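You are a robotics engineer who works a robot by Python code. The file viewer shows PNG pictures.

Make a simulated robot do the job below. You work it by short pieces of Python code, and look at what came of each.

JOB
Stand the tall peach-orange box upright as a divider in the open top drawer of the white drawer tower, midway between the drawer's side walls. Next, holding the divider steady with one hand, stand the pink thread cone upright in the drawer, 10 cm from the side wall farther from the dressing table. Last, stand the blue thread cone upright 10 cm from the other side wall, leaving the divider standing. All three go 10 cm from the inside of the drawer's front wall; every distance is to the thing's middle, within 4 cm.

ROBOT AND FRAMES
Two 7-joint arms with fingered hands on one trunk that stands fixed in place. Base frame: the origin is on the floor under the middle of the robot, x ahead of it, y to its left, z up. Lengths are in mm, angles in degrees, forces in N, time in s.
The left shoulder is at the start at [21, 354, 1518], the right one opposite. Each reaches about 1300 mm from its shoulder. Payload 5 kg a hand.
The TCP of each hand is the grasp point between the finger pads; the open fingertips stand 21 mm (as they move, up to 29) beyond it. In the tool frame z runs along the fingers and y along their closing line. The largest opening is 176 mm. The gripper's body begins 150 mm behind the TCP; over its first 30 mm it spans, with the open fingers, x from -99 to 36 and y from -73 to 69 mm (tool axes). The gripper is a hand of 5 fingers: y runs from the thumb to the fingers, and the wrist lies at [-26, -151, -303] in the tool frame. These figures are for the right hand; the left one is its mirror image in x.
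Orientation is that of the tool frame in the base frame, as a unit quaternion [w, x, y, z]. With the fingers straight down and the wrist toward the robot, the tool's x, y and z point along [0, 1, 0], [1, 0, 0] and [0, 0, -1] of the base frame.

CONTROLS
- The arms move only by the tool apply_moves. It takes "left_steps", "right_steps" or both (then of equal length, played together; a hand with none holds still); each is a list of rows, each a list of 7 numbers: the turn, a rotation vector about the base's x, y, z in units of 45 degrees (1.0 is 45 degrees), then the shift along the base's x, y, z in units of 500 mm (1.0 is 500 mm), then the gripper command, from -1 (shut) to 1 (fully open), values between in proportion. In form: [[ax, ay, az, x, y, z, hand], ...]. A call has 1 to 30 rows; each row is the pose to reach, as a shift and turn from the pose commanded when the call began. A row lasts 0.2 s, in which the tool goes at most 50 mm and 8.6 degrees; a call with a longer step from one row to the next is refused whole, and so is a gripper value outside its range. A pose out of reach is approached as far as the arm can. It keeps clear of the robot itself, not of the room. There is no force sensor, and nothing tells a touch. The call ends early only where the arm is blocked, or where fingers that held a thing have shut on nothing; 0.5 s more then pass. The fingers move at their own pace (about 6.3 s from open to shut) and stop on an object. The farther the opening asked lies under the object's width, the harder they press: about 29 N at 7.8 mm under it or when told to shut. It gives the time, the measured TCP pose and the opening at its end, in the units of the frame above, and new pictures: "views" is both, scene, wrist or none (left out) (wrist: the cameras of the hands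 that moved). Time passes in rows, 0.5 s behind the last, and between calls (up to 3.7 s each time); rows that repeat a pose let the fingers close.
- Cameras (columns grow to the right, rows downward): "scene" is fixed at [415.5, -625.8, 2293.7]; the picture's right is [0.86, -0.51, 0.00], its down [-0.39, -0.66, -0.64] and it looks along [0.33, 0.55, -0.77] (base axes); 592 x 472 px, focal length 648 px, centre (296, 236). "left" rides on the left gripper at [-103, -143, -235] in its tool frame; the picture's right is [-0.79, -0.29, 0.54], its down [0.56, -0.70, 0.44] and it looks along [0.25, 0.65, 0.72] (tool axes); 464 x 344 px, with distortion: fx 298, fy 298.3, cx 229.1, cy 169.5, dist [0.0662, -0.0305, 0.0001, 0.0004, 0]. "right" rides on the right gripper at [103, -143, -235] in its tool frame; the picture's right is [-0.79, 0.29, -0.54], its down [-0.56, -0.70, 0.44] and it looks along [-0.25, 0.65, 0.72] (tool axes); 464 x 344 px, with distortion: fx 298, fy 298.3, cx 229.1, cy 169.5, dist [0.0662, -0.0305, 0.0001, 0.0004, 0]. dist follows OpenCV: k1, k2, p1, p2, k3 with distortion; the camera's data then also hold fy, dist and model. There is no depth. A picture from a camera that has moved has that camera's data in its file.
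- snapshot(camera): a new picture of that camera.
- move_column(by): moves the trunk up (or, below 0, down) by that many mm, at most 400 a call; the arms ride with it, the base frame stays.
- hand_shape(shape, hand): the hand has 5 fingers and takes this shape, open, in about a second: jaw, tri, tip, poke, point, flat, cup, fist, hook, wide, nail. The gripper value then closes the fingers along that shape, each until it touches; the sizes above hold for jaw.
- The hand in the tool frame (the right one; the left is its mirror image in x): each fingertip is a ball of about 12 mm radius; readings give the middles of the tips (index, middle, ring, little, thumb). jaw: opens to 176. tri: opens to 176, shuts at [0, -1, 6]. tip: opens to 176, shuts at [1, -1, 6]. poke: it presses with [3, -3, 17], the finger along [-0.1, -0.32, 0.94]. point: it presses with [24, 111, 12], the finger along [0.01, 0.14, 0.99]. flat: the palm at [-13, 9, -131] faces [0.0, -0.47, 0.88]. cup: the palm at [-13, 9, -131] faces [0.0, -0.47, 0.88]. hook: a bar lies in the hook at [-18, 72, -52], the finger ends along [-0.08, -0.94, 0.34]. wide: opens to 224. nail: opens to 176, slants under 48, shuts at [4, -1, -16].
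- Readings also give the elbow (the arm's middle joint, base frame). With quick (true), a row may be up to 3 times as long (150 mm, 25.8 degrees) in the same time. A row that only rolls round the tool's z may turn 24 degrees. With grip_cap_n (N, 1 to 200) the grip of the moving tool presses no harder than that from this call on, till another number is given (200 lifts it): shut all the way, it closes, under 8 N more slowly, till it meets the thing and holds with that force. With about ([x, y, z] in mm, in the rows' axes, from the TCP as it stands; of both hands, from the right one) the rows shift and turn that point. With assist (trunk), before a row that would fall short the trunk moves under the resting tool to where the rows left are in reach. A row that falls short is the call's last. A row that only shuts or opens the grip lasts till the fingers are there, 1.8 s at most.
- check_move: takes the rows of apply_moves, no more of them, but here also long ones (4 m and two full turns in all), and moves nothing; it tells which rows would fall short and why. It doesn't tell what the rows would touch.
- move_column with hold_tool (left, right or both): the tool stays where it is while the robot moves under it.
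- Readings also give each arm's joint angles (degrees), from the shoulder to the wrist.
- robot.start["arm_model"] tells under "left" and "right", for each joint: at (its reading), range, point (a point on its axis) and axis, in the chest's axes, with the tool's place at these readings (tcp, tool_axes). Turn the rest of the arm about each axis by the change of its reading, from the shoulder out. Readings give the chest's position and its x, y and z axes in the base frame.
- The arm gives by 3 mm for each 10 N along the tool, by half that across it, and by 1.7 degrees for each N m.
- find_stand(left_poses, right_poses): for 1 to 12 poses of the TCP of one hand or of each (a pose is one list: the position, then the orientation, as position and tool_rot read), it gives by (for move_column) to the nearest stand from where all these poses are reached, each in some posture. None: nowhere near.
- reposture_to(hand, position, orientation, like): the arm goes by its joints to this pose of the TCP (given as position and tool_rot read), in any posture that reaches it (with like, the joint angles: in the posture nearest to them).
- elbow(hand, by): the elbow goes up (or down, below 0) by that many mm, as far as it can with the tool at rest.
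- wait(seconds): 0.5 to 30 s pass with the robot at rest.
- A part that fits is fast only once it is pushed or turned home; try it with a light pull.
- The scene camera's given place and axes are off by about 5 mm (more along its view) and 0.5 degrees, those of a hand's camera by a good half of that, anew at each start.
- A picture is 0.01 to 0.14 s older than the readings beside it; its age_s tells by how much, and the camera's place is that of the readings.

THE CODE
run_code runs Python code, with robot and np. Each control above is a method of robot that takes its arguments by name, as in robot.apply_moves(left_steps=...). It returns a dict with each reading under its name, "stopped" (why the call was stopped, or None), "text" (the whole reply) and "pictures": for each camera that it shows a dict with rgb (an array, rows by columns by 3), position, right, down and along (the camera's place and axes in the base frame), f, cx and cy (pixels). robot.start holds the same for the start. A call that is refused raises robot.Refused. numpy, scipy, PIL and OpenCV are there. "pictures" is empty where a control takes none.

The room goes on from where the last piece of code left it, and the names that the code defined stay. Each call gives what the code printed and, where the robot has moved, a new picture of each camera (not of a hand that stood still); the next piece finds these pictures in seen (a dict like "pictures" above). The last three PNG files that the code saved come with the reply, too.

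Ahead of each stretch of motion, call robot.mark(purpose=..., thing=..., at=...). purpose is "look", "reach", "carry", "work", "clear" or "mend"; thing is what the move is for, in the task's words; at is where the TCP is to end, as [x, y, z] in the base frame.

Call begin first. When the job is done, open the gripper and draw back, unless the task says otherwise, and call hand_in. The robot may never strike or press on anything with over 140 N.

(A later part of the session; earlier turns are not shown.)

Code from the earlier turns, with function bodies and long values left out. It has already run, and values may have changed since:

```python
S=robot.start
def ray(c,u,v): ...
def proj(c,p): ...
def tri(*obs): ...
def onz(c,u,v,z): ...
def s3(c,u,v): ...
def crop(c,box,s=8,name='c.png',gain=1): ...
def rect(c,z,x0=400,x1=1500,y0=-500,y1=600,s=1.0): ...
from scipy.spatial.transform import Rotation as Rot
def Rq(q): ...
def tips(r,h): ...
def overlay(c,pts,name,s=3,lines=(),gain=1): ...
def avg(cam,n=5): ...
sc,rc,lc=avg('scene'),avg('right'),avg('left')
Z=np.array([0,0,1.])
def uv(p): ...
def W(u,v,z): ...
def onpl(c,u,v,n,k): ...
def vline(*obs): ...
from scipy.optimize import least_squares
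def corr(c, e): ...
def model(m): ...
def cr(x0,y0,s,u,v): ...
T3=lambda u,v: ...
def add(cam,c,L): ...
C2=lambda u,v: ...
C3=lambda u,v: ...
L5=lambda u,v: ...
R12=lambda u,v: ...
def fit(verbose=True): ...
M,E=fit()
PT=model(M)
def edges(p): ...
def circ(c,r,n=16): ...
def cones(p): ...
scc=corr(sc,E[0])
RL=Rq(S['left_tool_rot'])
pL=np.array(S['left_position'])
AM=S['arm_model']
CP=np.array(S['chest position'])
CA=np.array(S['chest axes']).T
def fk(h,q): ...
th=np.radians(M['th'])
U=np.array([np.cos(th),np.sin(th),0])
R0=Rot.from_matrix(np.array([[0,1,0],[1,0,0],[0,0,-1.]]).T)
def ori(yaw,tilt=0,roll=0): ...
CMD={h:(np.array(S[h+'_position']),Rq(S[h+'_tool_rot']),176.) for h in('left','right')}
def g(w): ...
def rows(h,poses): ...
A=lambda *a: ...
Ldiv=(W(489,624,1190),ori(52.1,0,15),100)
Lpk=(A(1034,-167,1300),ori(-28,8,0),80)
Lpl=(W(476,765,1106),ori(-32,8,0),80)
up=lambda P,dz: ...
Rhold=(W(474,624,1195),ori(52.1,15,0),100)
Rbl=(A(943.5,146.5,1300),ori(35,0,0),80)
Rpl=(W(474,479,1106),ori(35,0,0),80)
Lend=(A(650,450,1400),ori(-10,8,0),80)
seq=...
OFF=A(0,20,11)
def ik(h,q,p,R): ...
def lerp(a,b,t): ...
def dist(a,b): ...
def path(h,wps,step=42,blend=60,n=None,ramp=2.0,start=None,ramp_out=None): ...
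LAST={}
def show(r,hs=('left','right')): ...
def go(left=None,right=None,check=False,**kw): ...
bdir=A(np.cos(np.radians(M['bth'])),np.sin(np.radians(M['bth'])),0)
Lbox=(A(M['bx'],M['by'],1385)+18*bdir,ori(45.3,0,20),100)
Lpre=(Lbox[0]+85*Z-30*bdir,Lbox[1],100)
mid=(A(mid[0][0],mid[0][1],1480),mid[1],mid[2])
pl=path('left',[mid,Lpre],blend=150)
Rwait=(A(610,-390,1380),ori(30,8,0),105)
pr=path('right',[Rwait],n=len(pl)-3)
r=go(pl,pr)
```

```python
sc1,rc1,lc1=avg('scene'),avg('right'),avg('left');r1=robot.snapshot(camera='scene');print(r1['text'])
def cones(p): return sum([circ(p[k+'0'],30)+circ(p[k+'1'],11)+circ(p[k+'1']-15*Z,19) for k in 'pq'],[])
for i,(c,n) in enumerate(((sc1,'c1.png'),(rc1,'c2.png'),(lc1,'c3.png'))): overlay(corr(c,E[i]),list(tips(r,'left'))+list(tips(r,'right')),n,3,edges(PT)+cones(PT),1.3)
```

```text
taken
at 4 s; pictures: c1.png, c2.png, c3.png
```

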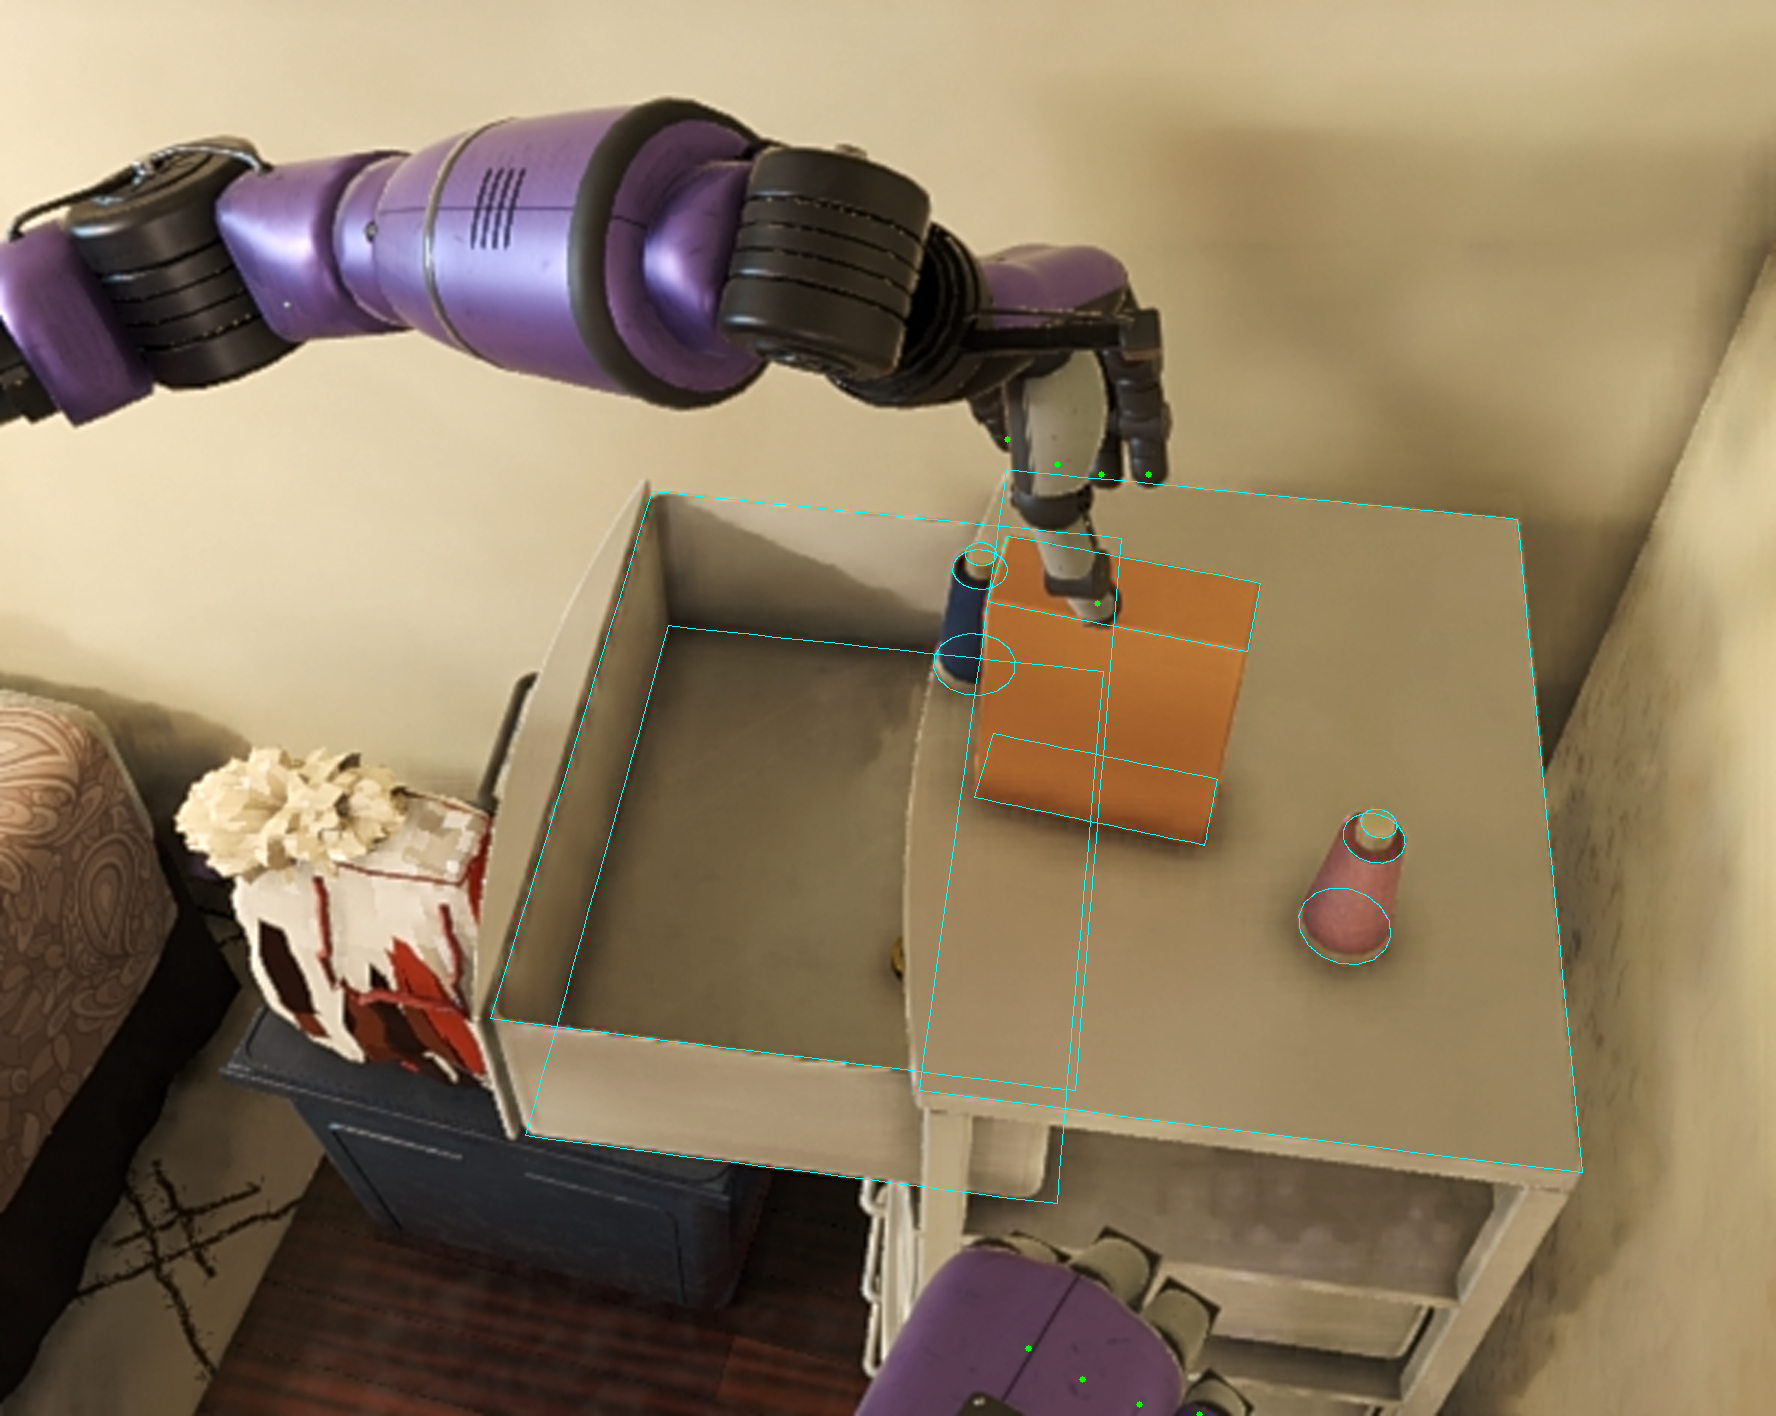

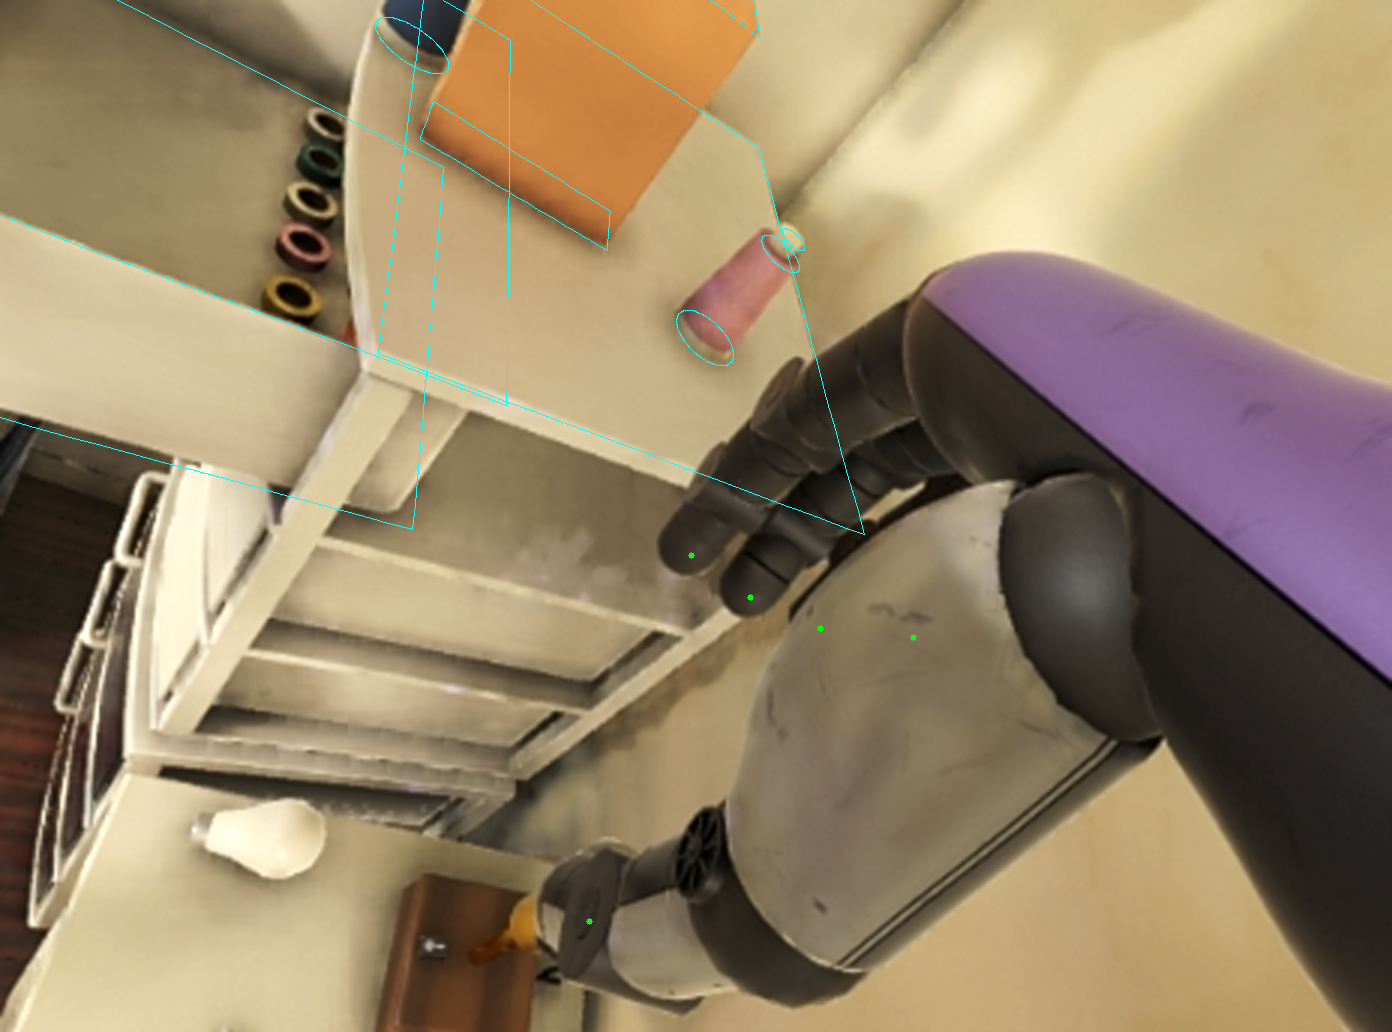

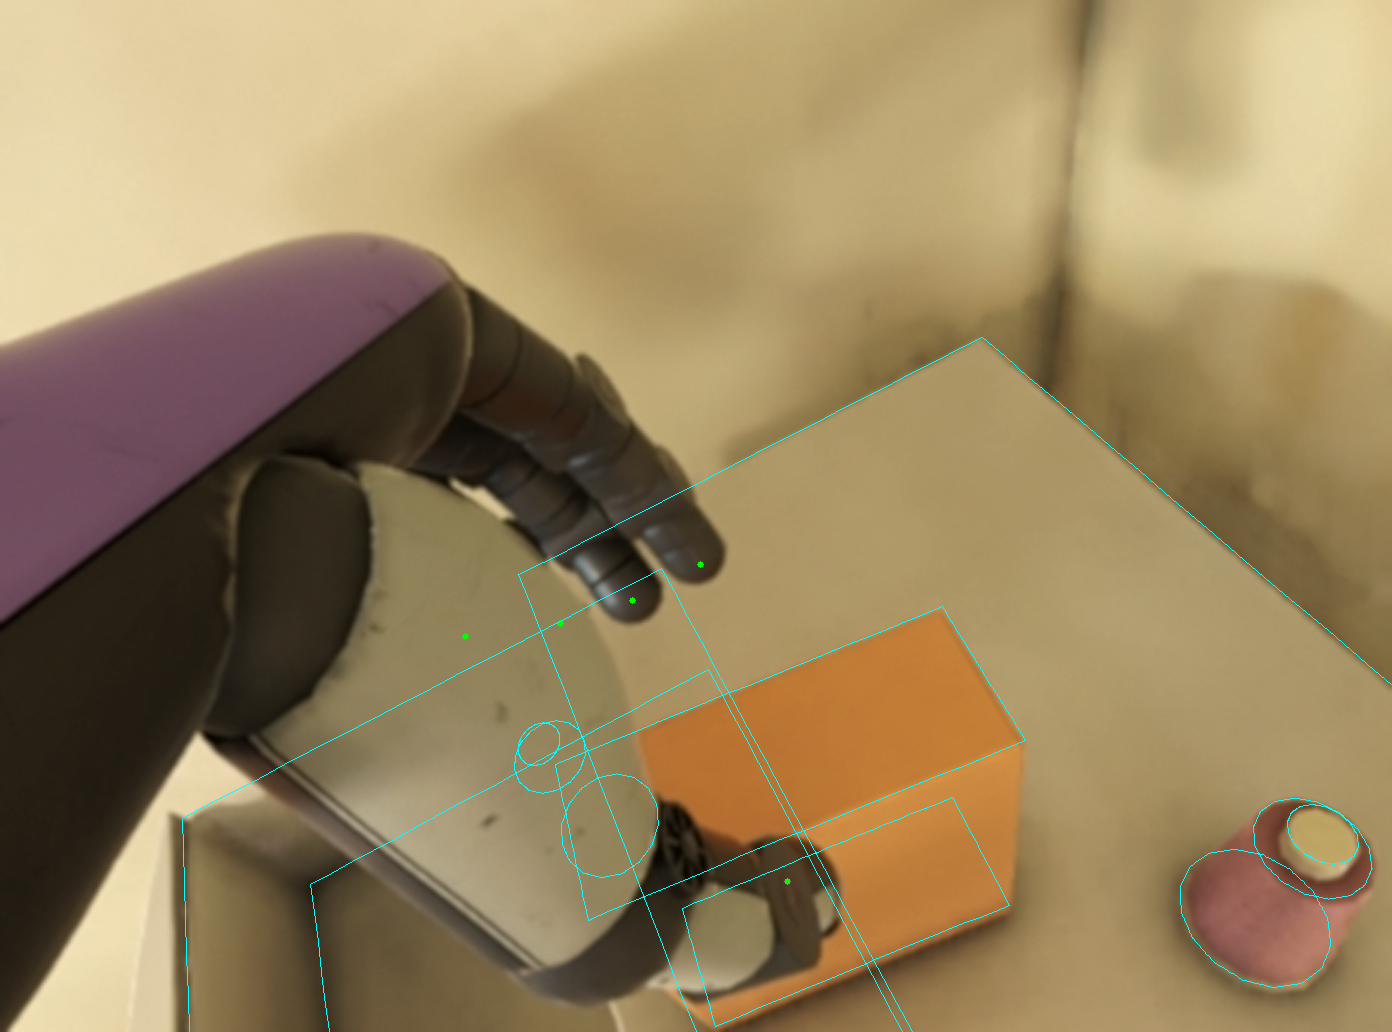

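```python
add(2,lc1,[('tBL',T3(981,339)),('b1BL',T3(942,608)),('b1BR',T3(1026,742)),('b0BR',T3(1011,910)),('p1',T3(1324,835))])
add(1,rc1,[('tBL',T3(759,148)),('b0FR',T3(420,135)),('b0BR',T3(607,244)),('b1BR',T3(758,33))])
add(0,sc1,[('b0FR',T3(976,796)),('b0BR',T3(1205,845)),('p0',T3(1345,926))])
M,E=fit();PT=model(M)
for n,a,b in [('pink',L5(970,710),T3(305,241)),('yel',L5(790,720),T3(312,199)),('white',L5(483,740),T3(326,122))]:
    p,e=tri((corr(lc,E[2]),*a),(corr(rc1,E[1]),*b));print(n,uv(p),e)
Lbox=(A(M['bx'],M['by'],1385)+18*bdir,ori(M['bth']+90,0,20),85)
pl=path('left',[Lbox],step=30)
pl=[(p,r_,88) for p,r_,w in pl]+[(Lbox[0],Lbox[1],45)]*2
r=go(pl,grip_cap_n=20)
```

```text
{'th': (-38.0, 0.1), 'zt': (1222.4, 1.5), 'uF': (656.2, 1.5), 'uB': (1054.7, 1.8), 'vc': (624.0, 1.7), 'hw': (277.8, 0.8), 'zr': (1189.9, 1.9), 'ud': (372.8, 1.6), 'dw': (246.9, 0.9), 'zf': (1028.7, 4.6), 'bx': (955.7, 0.8), 'by': (7.2, 0.7), 'bth': (-44.9, 0.2), 'bl': (79.3, 0.3), 'bw': (29.0, 0.3), 'bh': (197.5, 1.1), 'px': (1032.8, 1.1), 'py': (-167.7, 0.8), 'ph': (112.4, 1.5), 'qx': (942.5, 1.6), 'qy': (146.0, 1.0), 'qh': (114.0, 1.4)}
[[-0.11 -0.16 -0.5   1.51 -1.61  5.93]
 [-0.09  0.19  0.17  1.44 -1.76 -4.34]
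 [ 0.25  0.14  0.15 -4.82  1.84  3.4 ]]
[(1, 'tBR', array([1.3, 0.3])), (1, 'b0BR', array([-0.4, -1.1])), (1, 'b0FL', array([0.7, 2. ])), (2, ('dFL', 'dBL'), array([-1.1])), (2, ('fFL', 'fBL'), array([-1.2])), (2, array([ 816.9       ,  411.31944183, 1418.05462439]), array([0.1, 1.2])), (1, 'b0BR', array([-0.2,  1.3]))]
pink [ 631.8  621.8 1053.5] [0.1, 0.1]
yel [ 631.   680.4 1054. ] [0.8, 0.8]
white [ 629.   800.9 1055.2] [1.2, 1.2]
t 7.5 stopped None chest [21.9, -1.1, 1519.6]
left [965.1, -5.6, 1385.0] err [-3.4 -0.1  0. ] [ 0.2 -0.   0. ] w 54.2 q [91.5, 4.8, -72.6, 69.7, 42.5, -99.0, 106.5] elb [521.4, 358.9, 1542.9] 
  tips [[-11.5, 38.3, 7.0], [19.6, 38.9, 6.9], [47.9, 38.4, -0.8], [73.5, 36.5, -20.5], [-0.7, -40.9, 5.5]]
at 8 s; pictures: scene, left
```

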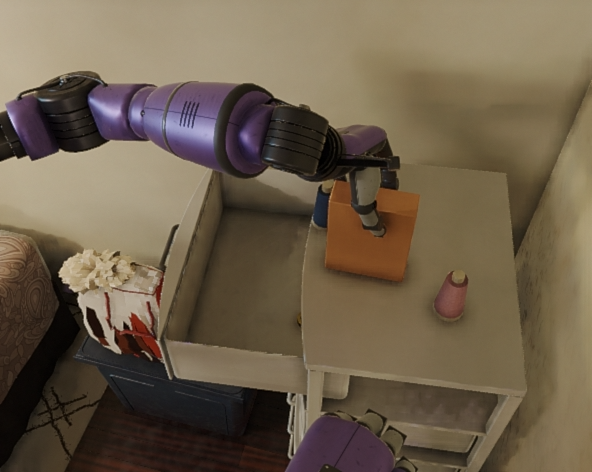

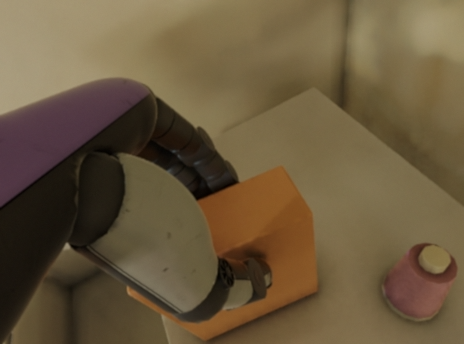

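```python
rg=r;lcg=seen['left']
def inhand(r,h,pts): return {k:Rq(r[h+'_tool_rot']).inv().apply(v-r[h+'_position']) for k,v in pts.items()}
def world(r,h,pts): return {k:Rq(r[h+'_tool_rot']).apply(v)+r[h+'_position'] for k,v in pts.items()}
BH=inhand(rg,'left',{k:v for k,v in PT.items() if k[0]=='b'})
Rd=ori(52,0,20)
w1=(Lbox[0]+45*Z-8*U,Lbox[1],45)
w2=(W(575,598,1428),Rd,45)
w3=(W(478+17,626,1395),Rd,45)
robot.mark(purpose='carry',thing='tall peach-orange box',at=W(495,626,1198).round().tolist())
r=go(path('left',[w1,w2,w3],step=36,blend=[25,50]))
sc2,rc2,lc2=avg('scene',3),avg('right',3),avg('left',3)
P2=dict(PT);P2.update(world(r,'left',BH))
for i,(c,n) in enumerate(((sc2,'c1.png'),(rc2,'c2.png'))): overlay(corr(c,E[i]),[],n,3,edges(P2)+cones(PT),1.3)
crop(rc1,(75,25,135,125),12,'c3.png',1.6)
```

```text
t 10.2 stopped None chest [23.4, -0.7, 1516.7]
left [772.7, 187.1, 1395.9] err [-2.6 -2.3  0.9] [-0.1 -0.3 -0. ] w 52.9 q [106.6, 33.0, -89.4, 112.8, 65.0, -104.0, 132.8] elb [443.1, 594.9, 1643.2] 
  tips [[-10.2, 38.9, 7.1], [19.6, 38.9, 6.9], [47.9, 38.4, -0.8], [73.5, 36.5, -20.5], [-0.7, -40.9, 5.5]]
at 10 s; pictures: scene, left, c1.png, c2.png, c3.png
```

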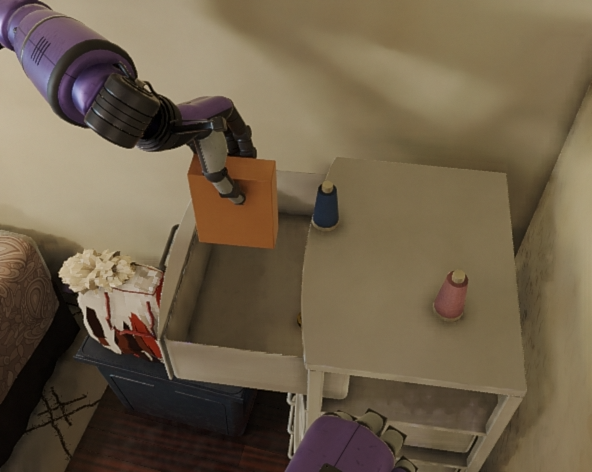

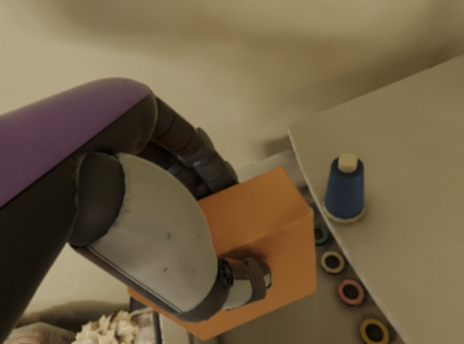

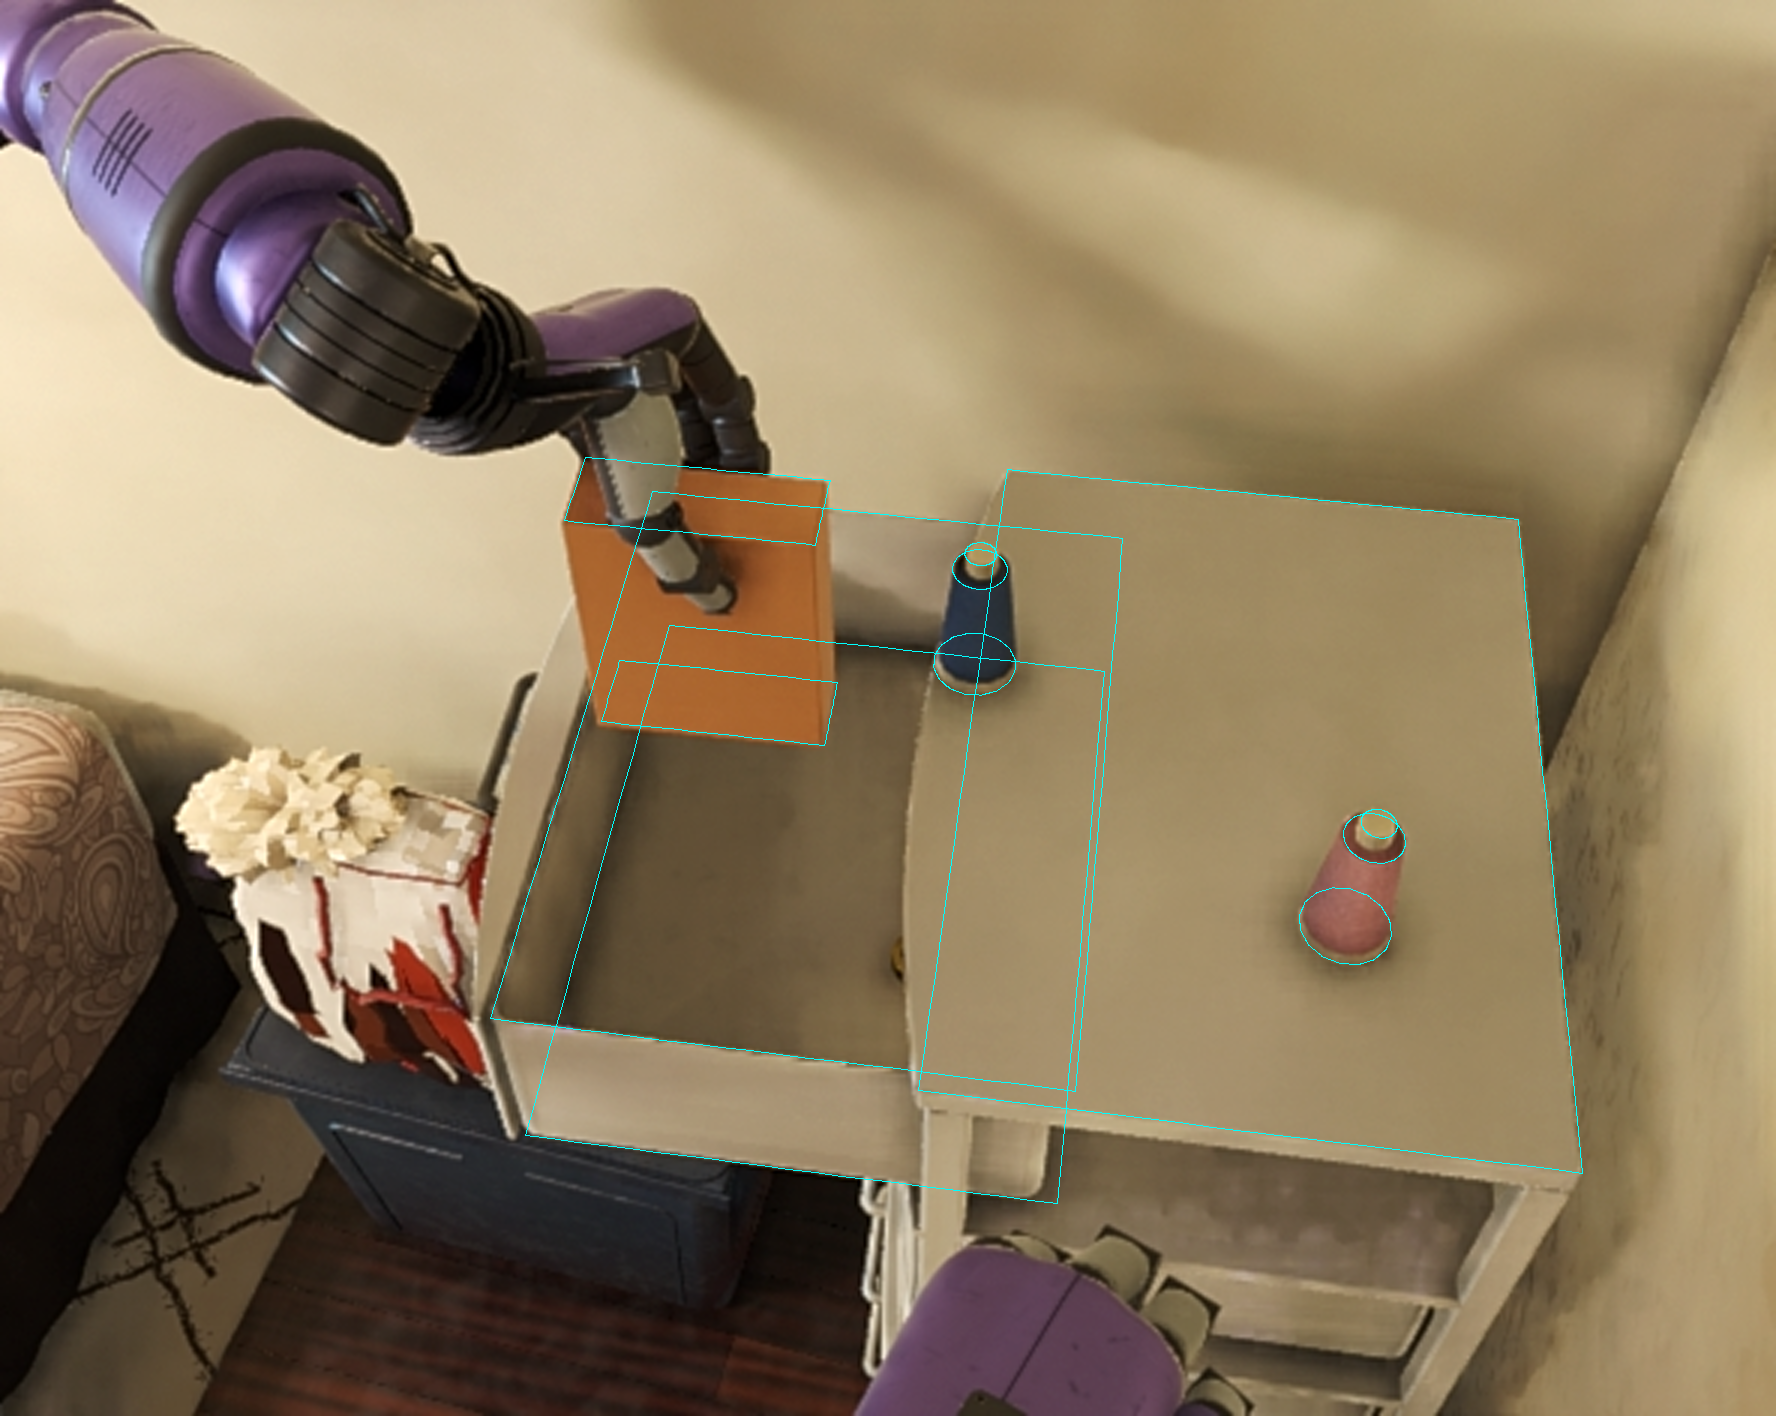

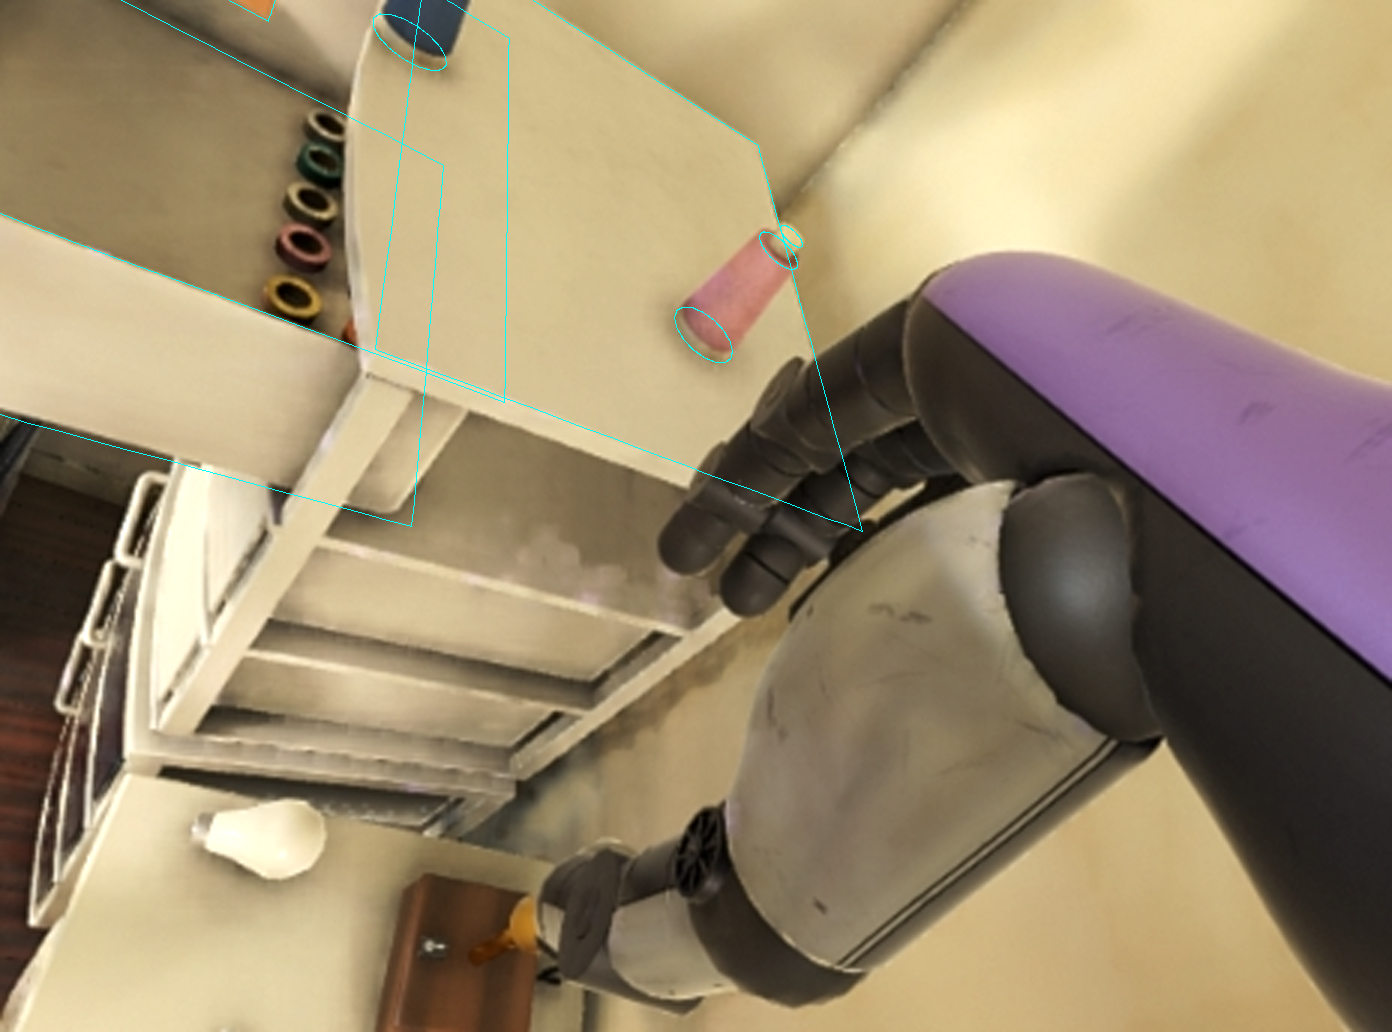

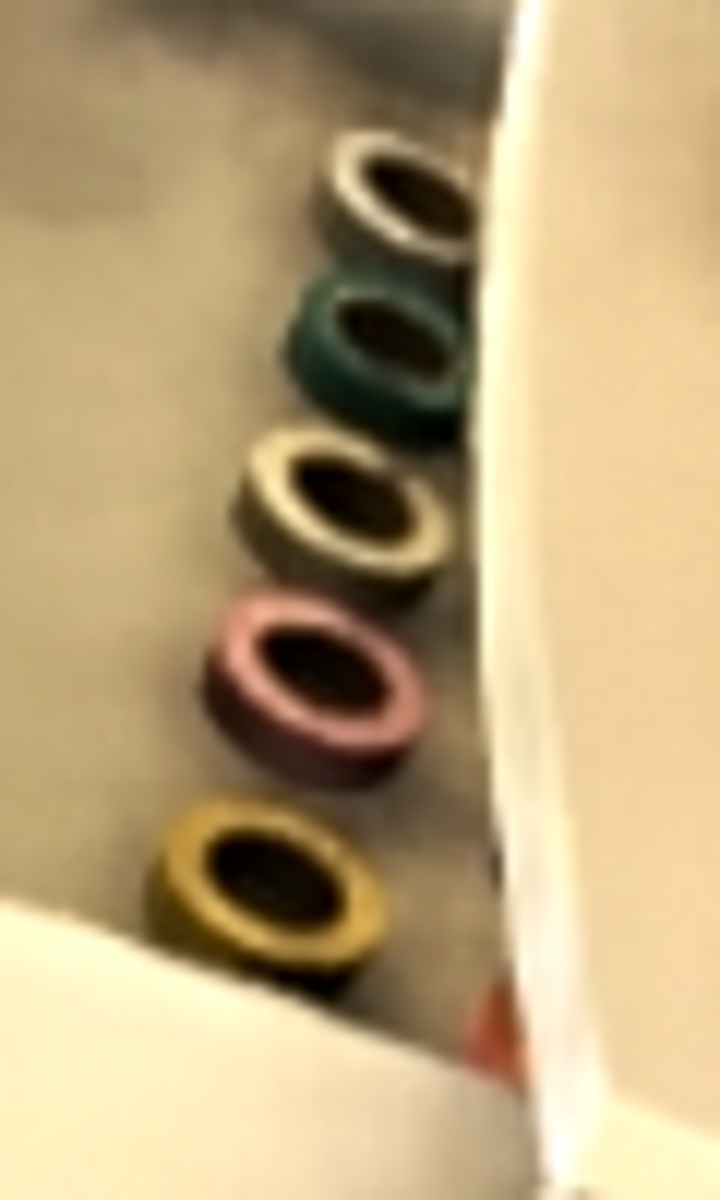

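```python
rcc=corr(rc1,E[1]);lcc=corr(lc2,E[2])
p=W(631.8,621.8,1053.5);print('px per mm',np.linalg.norm(proj(rcc,p)-proj(rcc,p-Z)), 58/12/np.linalg.norm(proj(rcc,p)-proj(rcc,p-Z)))
print({k:uv(v) for k,v in P2.items() if k[0]=='b'})
crop(lc2,(300,210,410,344),9,'c1.png',1.8)
R12b=lambda u,v:cr(75,25,12,u,v)
for n,a,b,c in [('pink',L5(970,710),R12b(325,667),(350.5,291.5)),('yel',L5(790,720),R12b(352,497),(332,261.5))]:
    p,e=tri((corr(lc,E[2]),*a),(rcc,*b));print(n,uv(p),e,(proj(lcc,p)+.5-A(300,210))*9)
overlay(lcc,[],'c2.png',3,edges(P2)+cones(PT),1.3)
```

```text
px per mm 0.306585481997237 15.765043086341876
{'b0FL': array([ 400.6,  654.1, 1232.5]), 'b1FL': array([ 399.2,  654.3, 1430. ]), 'b0FR': array([ 400.5,  596.1, 1232.6]), 'b1FR': array([ 399.1,  596.3, 1430.1]), 'b0BL': array([ 559.3,  653.8, 1233.7]), 'b1BL': array([ 557.8,  654. , 1431.2]), 'b0BR': array([ 559.2,  595.8, 1233.8]), 'b1BR': array([ 557.7,  596. , 1431.3])}
pink [ 632.3  622.  1053.2] [0.3, 0.3] [442.70069186 729.25758254]
yel [ 631.2  680.5 1054.1] [0.6, 0.6] [282.77450899 463.13072896]
at 10 s; pictures: c1.png, c2.png
```

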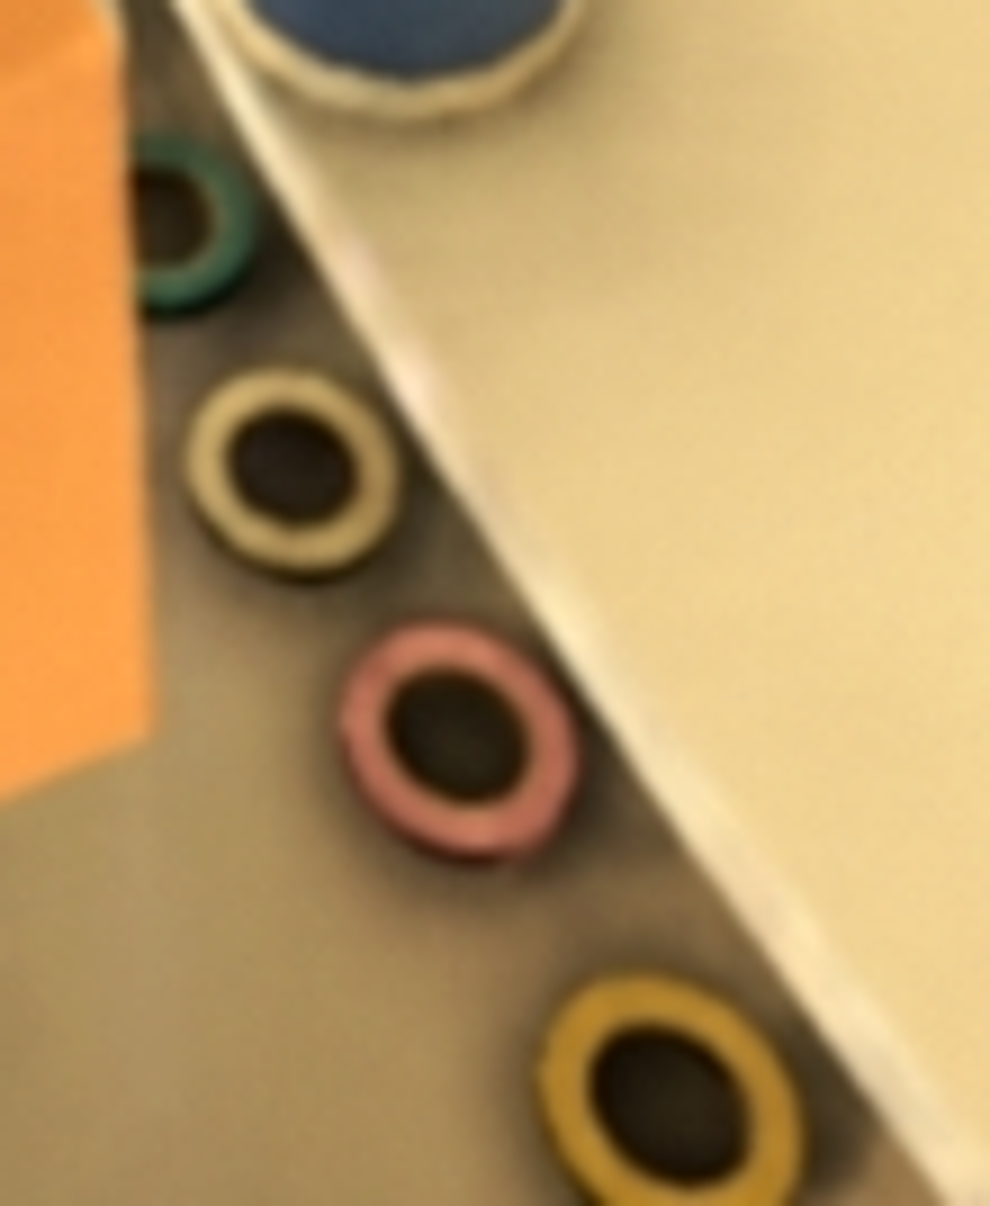

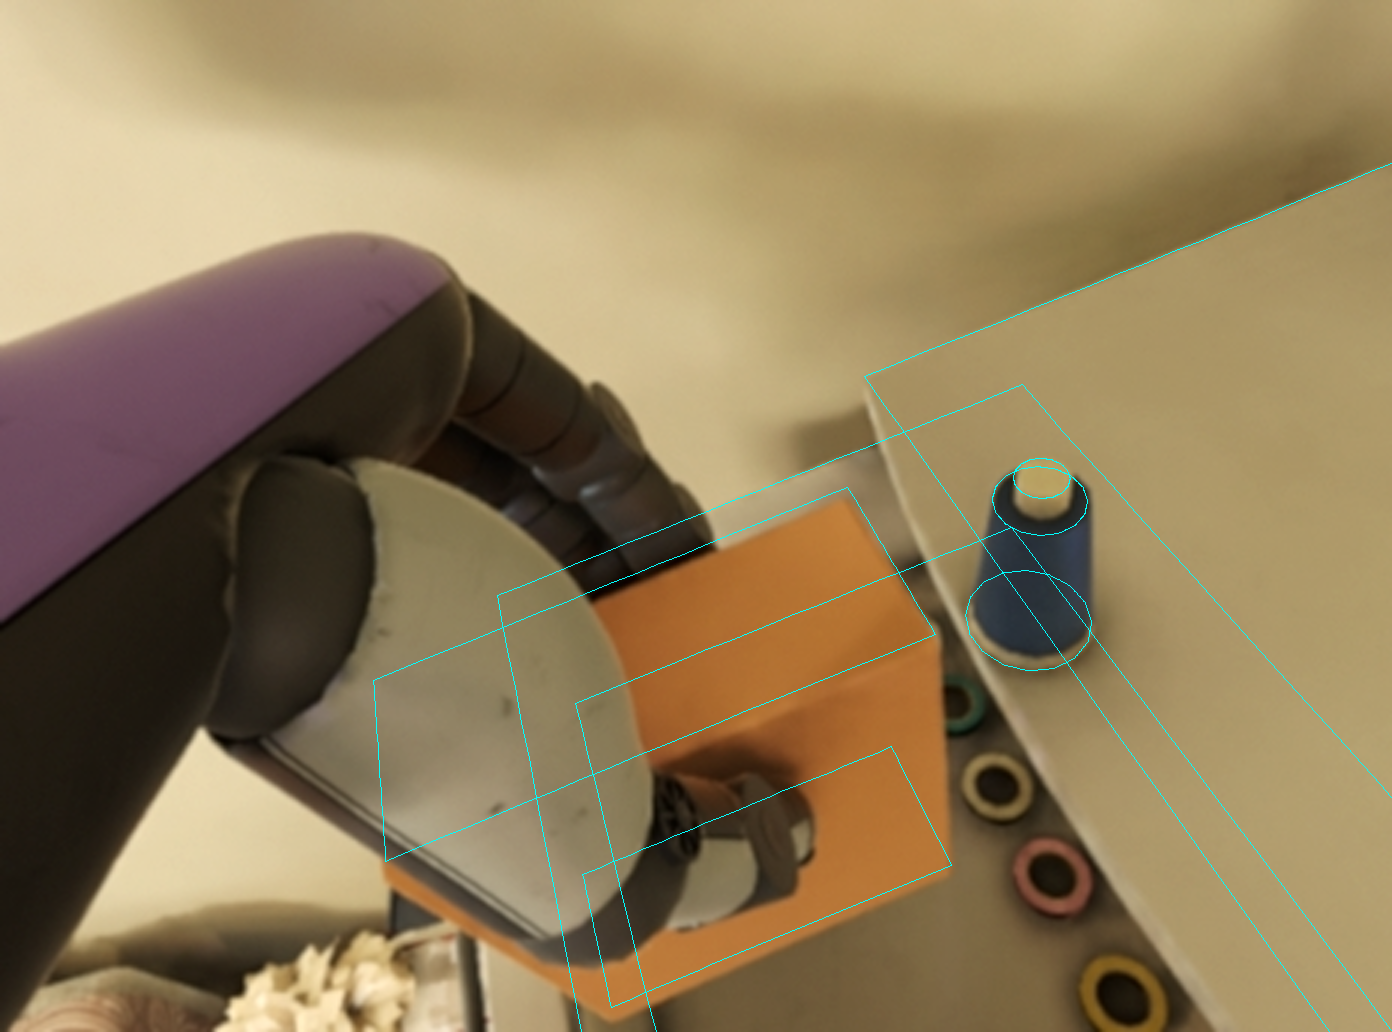

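```python
Ldiv=(W(493,626,1198),Rd,45)
r=go(path('left',[Ldiv],step=36,ramp_out=4))
r3=r
sc3,rc3,lc3=avg('scene',3),avg('right',3),avg('left',3)
P2=dict(PT);P2.update(world(r,'left',BH));print({k:uv(v) for k,v in P2.items() if k[0]=='b'})
for i,(c,n) in enumerate(((sc3,'c1.png'),(rc3,'c2.png'),(lc3,'c3.png'))): overlay(corr(c,E[i]),[],n,3,edges(P2)+cones(PT),1.3)
```

```text
t 12.4 stopped None chest [21.9, 0.4, 1518.5]
left [771.1, 189.4, 1200.1] err [-2.6 -1.2  2.1] [-0.   0.  -0.1] w 52.9 q [94.1, 33.3, -98.9, 115.6, 50.5, -97.0, 141.2] elb [455.8, 595.5, 1546.0] 
  tips [[-10.2, 38.9, 7.1], [19.6, 38.9, 6.9], [47.9, 38.4, -0.8], [73.5, 36.5, -20.5], [-0.7, -40.9, 5.5]]
{'b0FL': array([ 397. ,  654.6, 1037.2]), 'b1FL': array([ 396.7,  655.2, 1234.7]), 'b0FR': array([ 396.9,  596.6, 1037.4]), 'b1FR': array([ 396.6,  597.2, 1234.9]), 'b0BL': array([ 555.7,  654.3, 1037.5]), 'b1BL': array([ 555.4,  654.9, 1235. ]), 'b0BR': array([ 555.6,  596.3, 1037.7]), 'b1BR': array([ 555.2,  596.8, 1235.2])}
at 12 s; pictures: scene, left, c1.png, c2.png, c3.png
```

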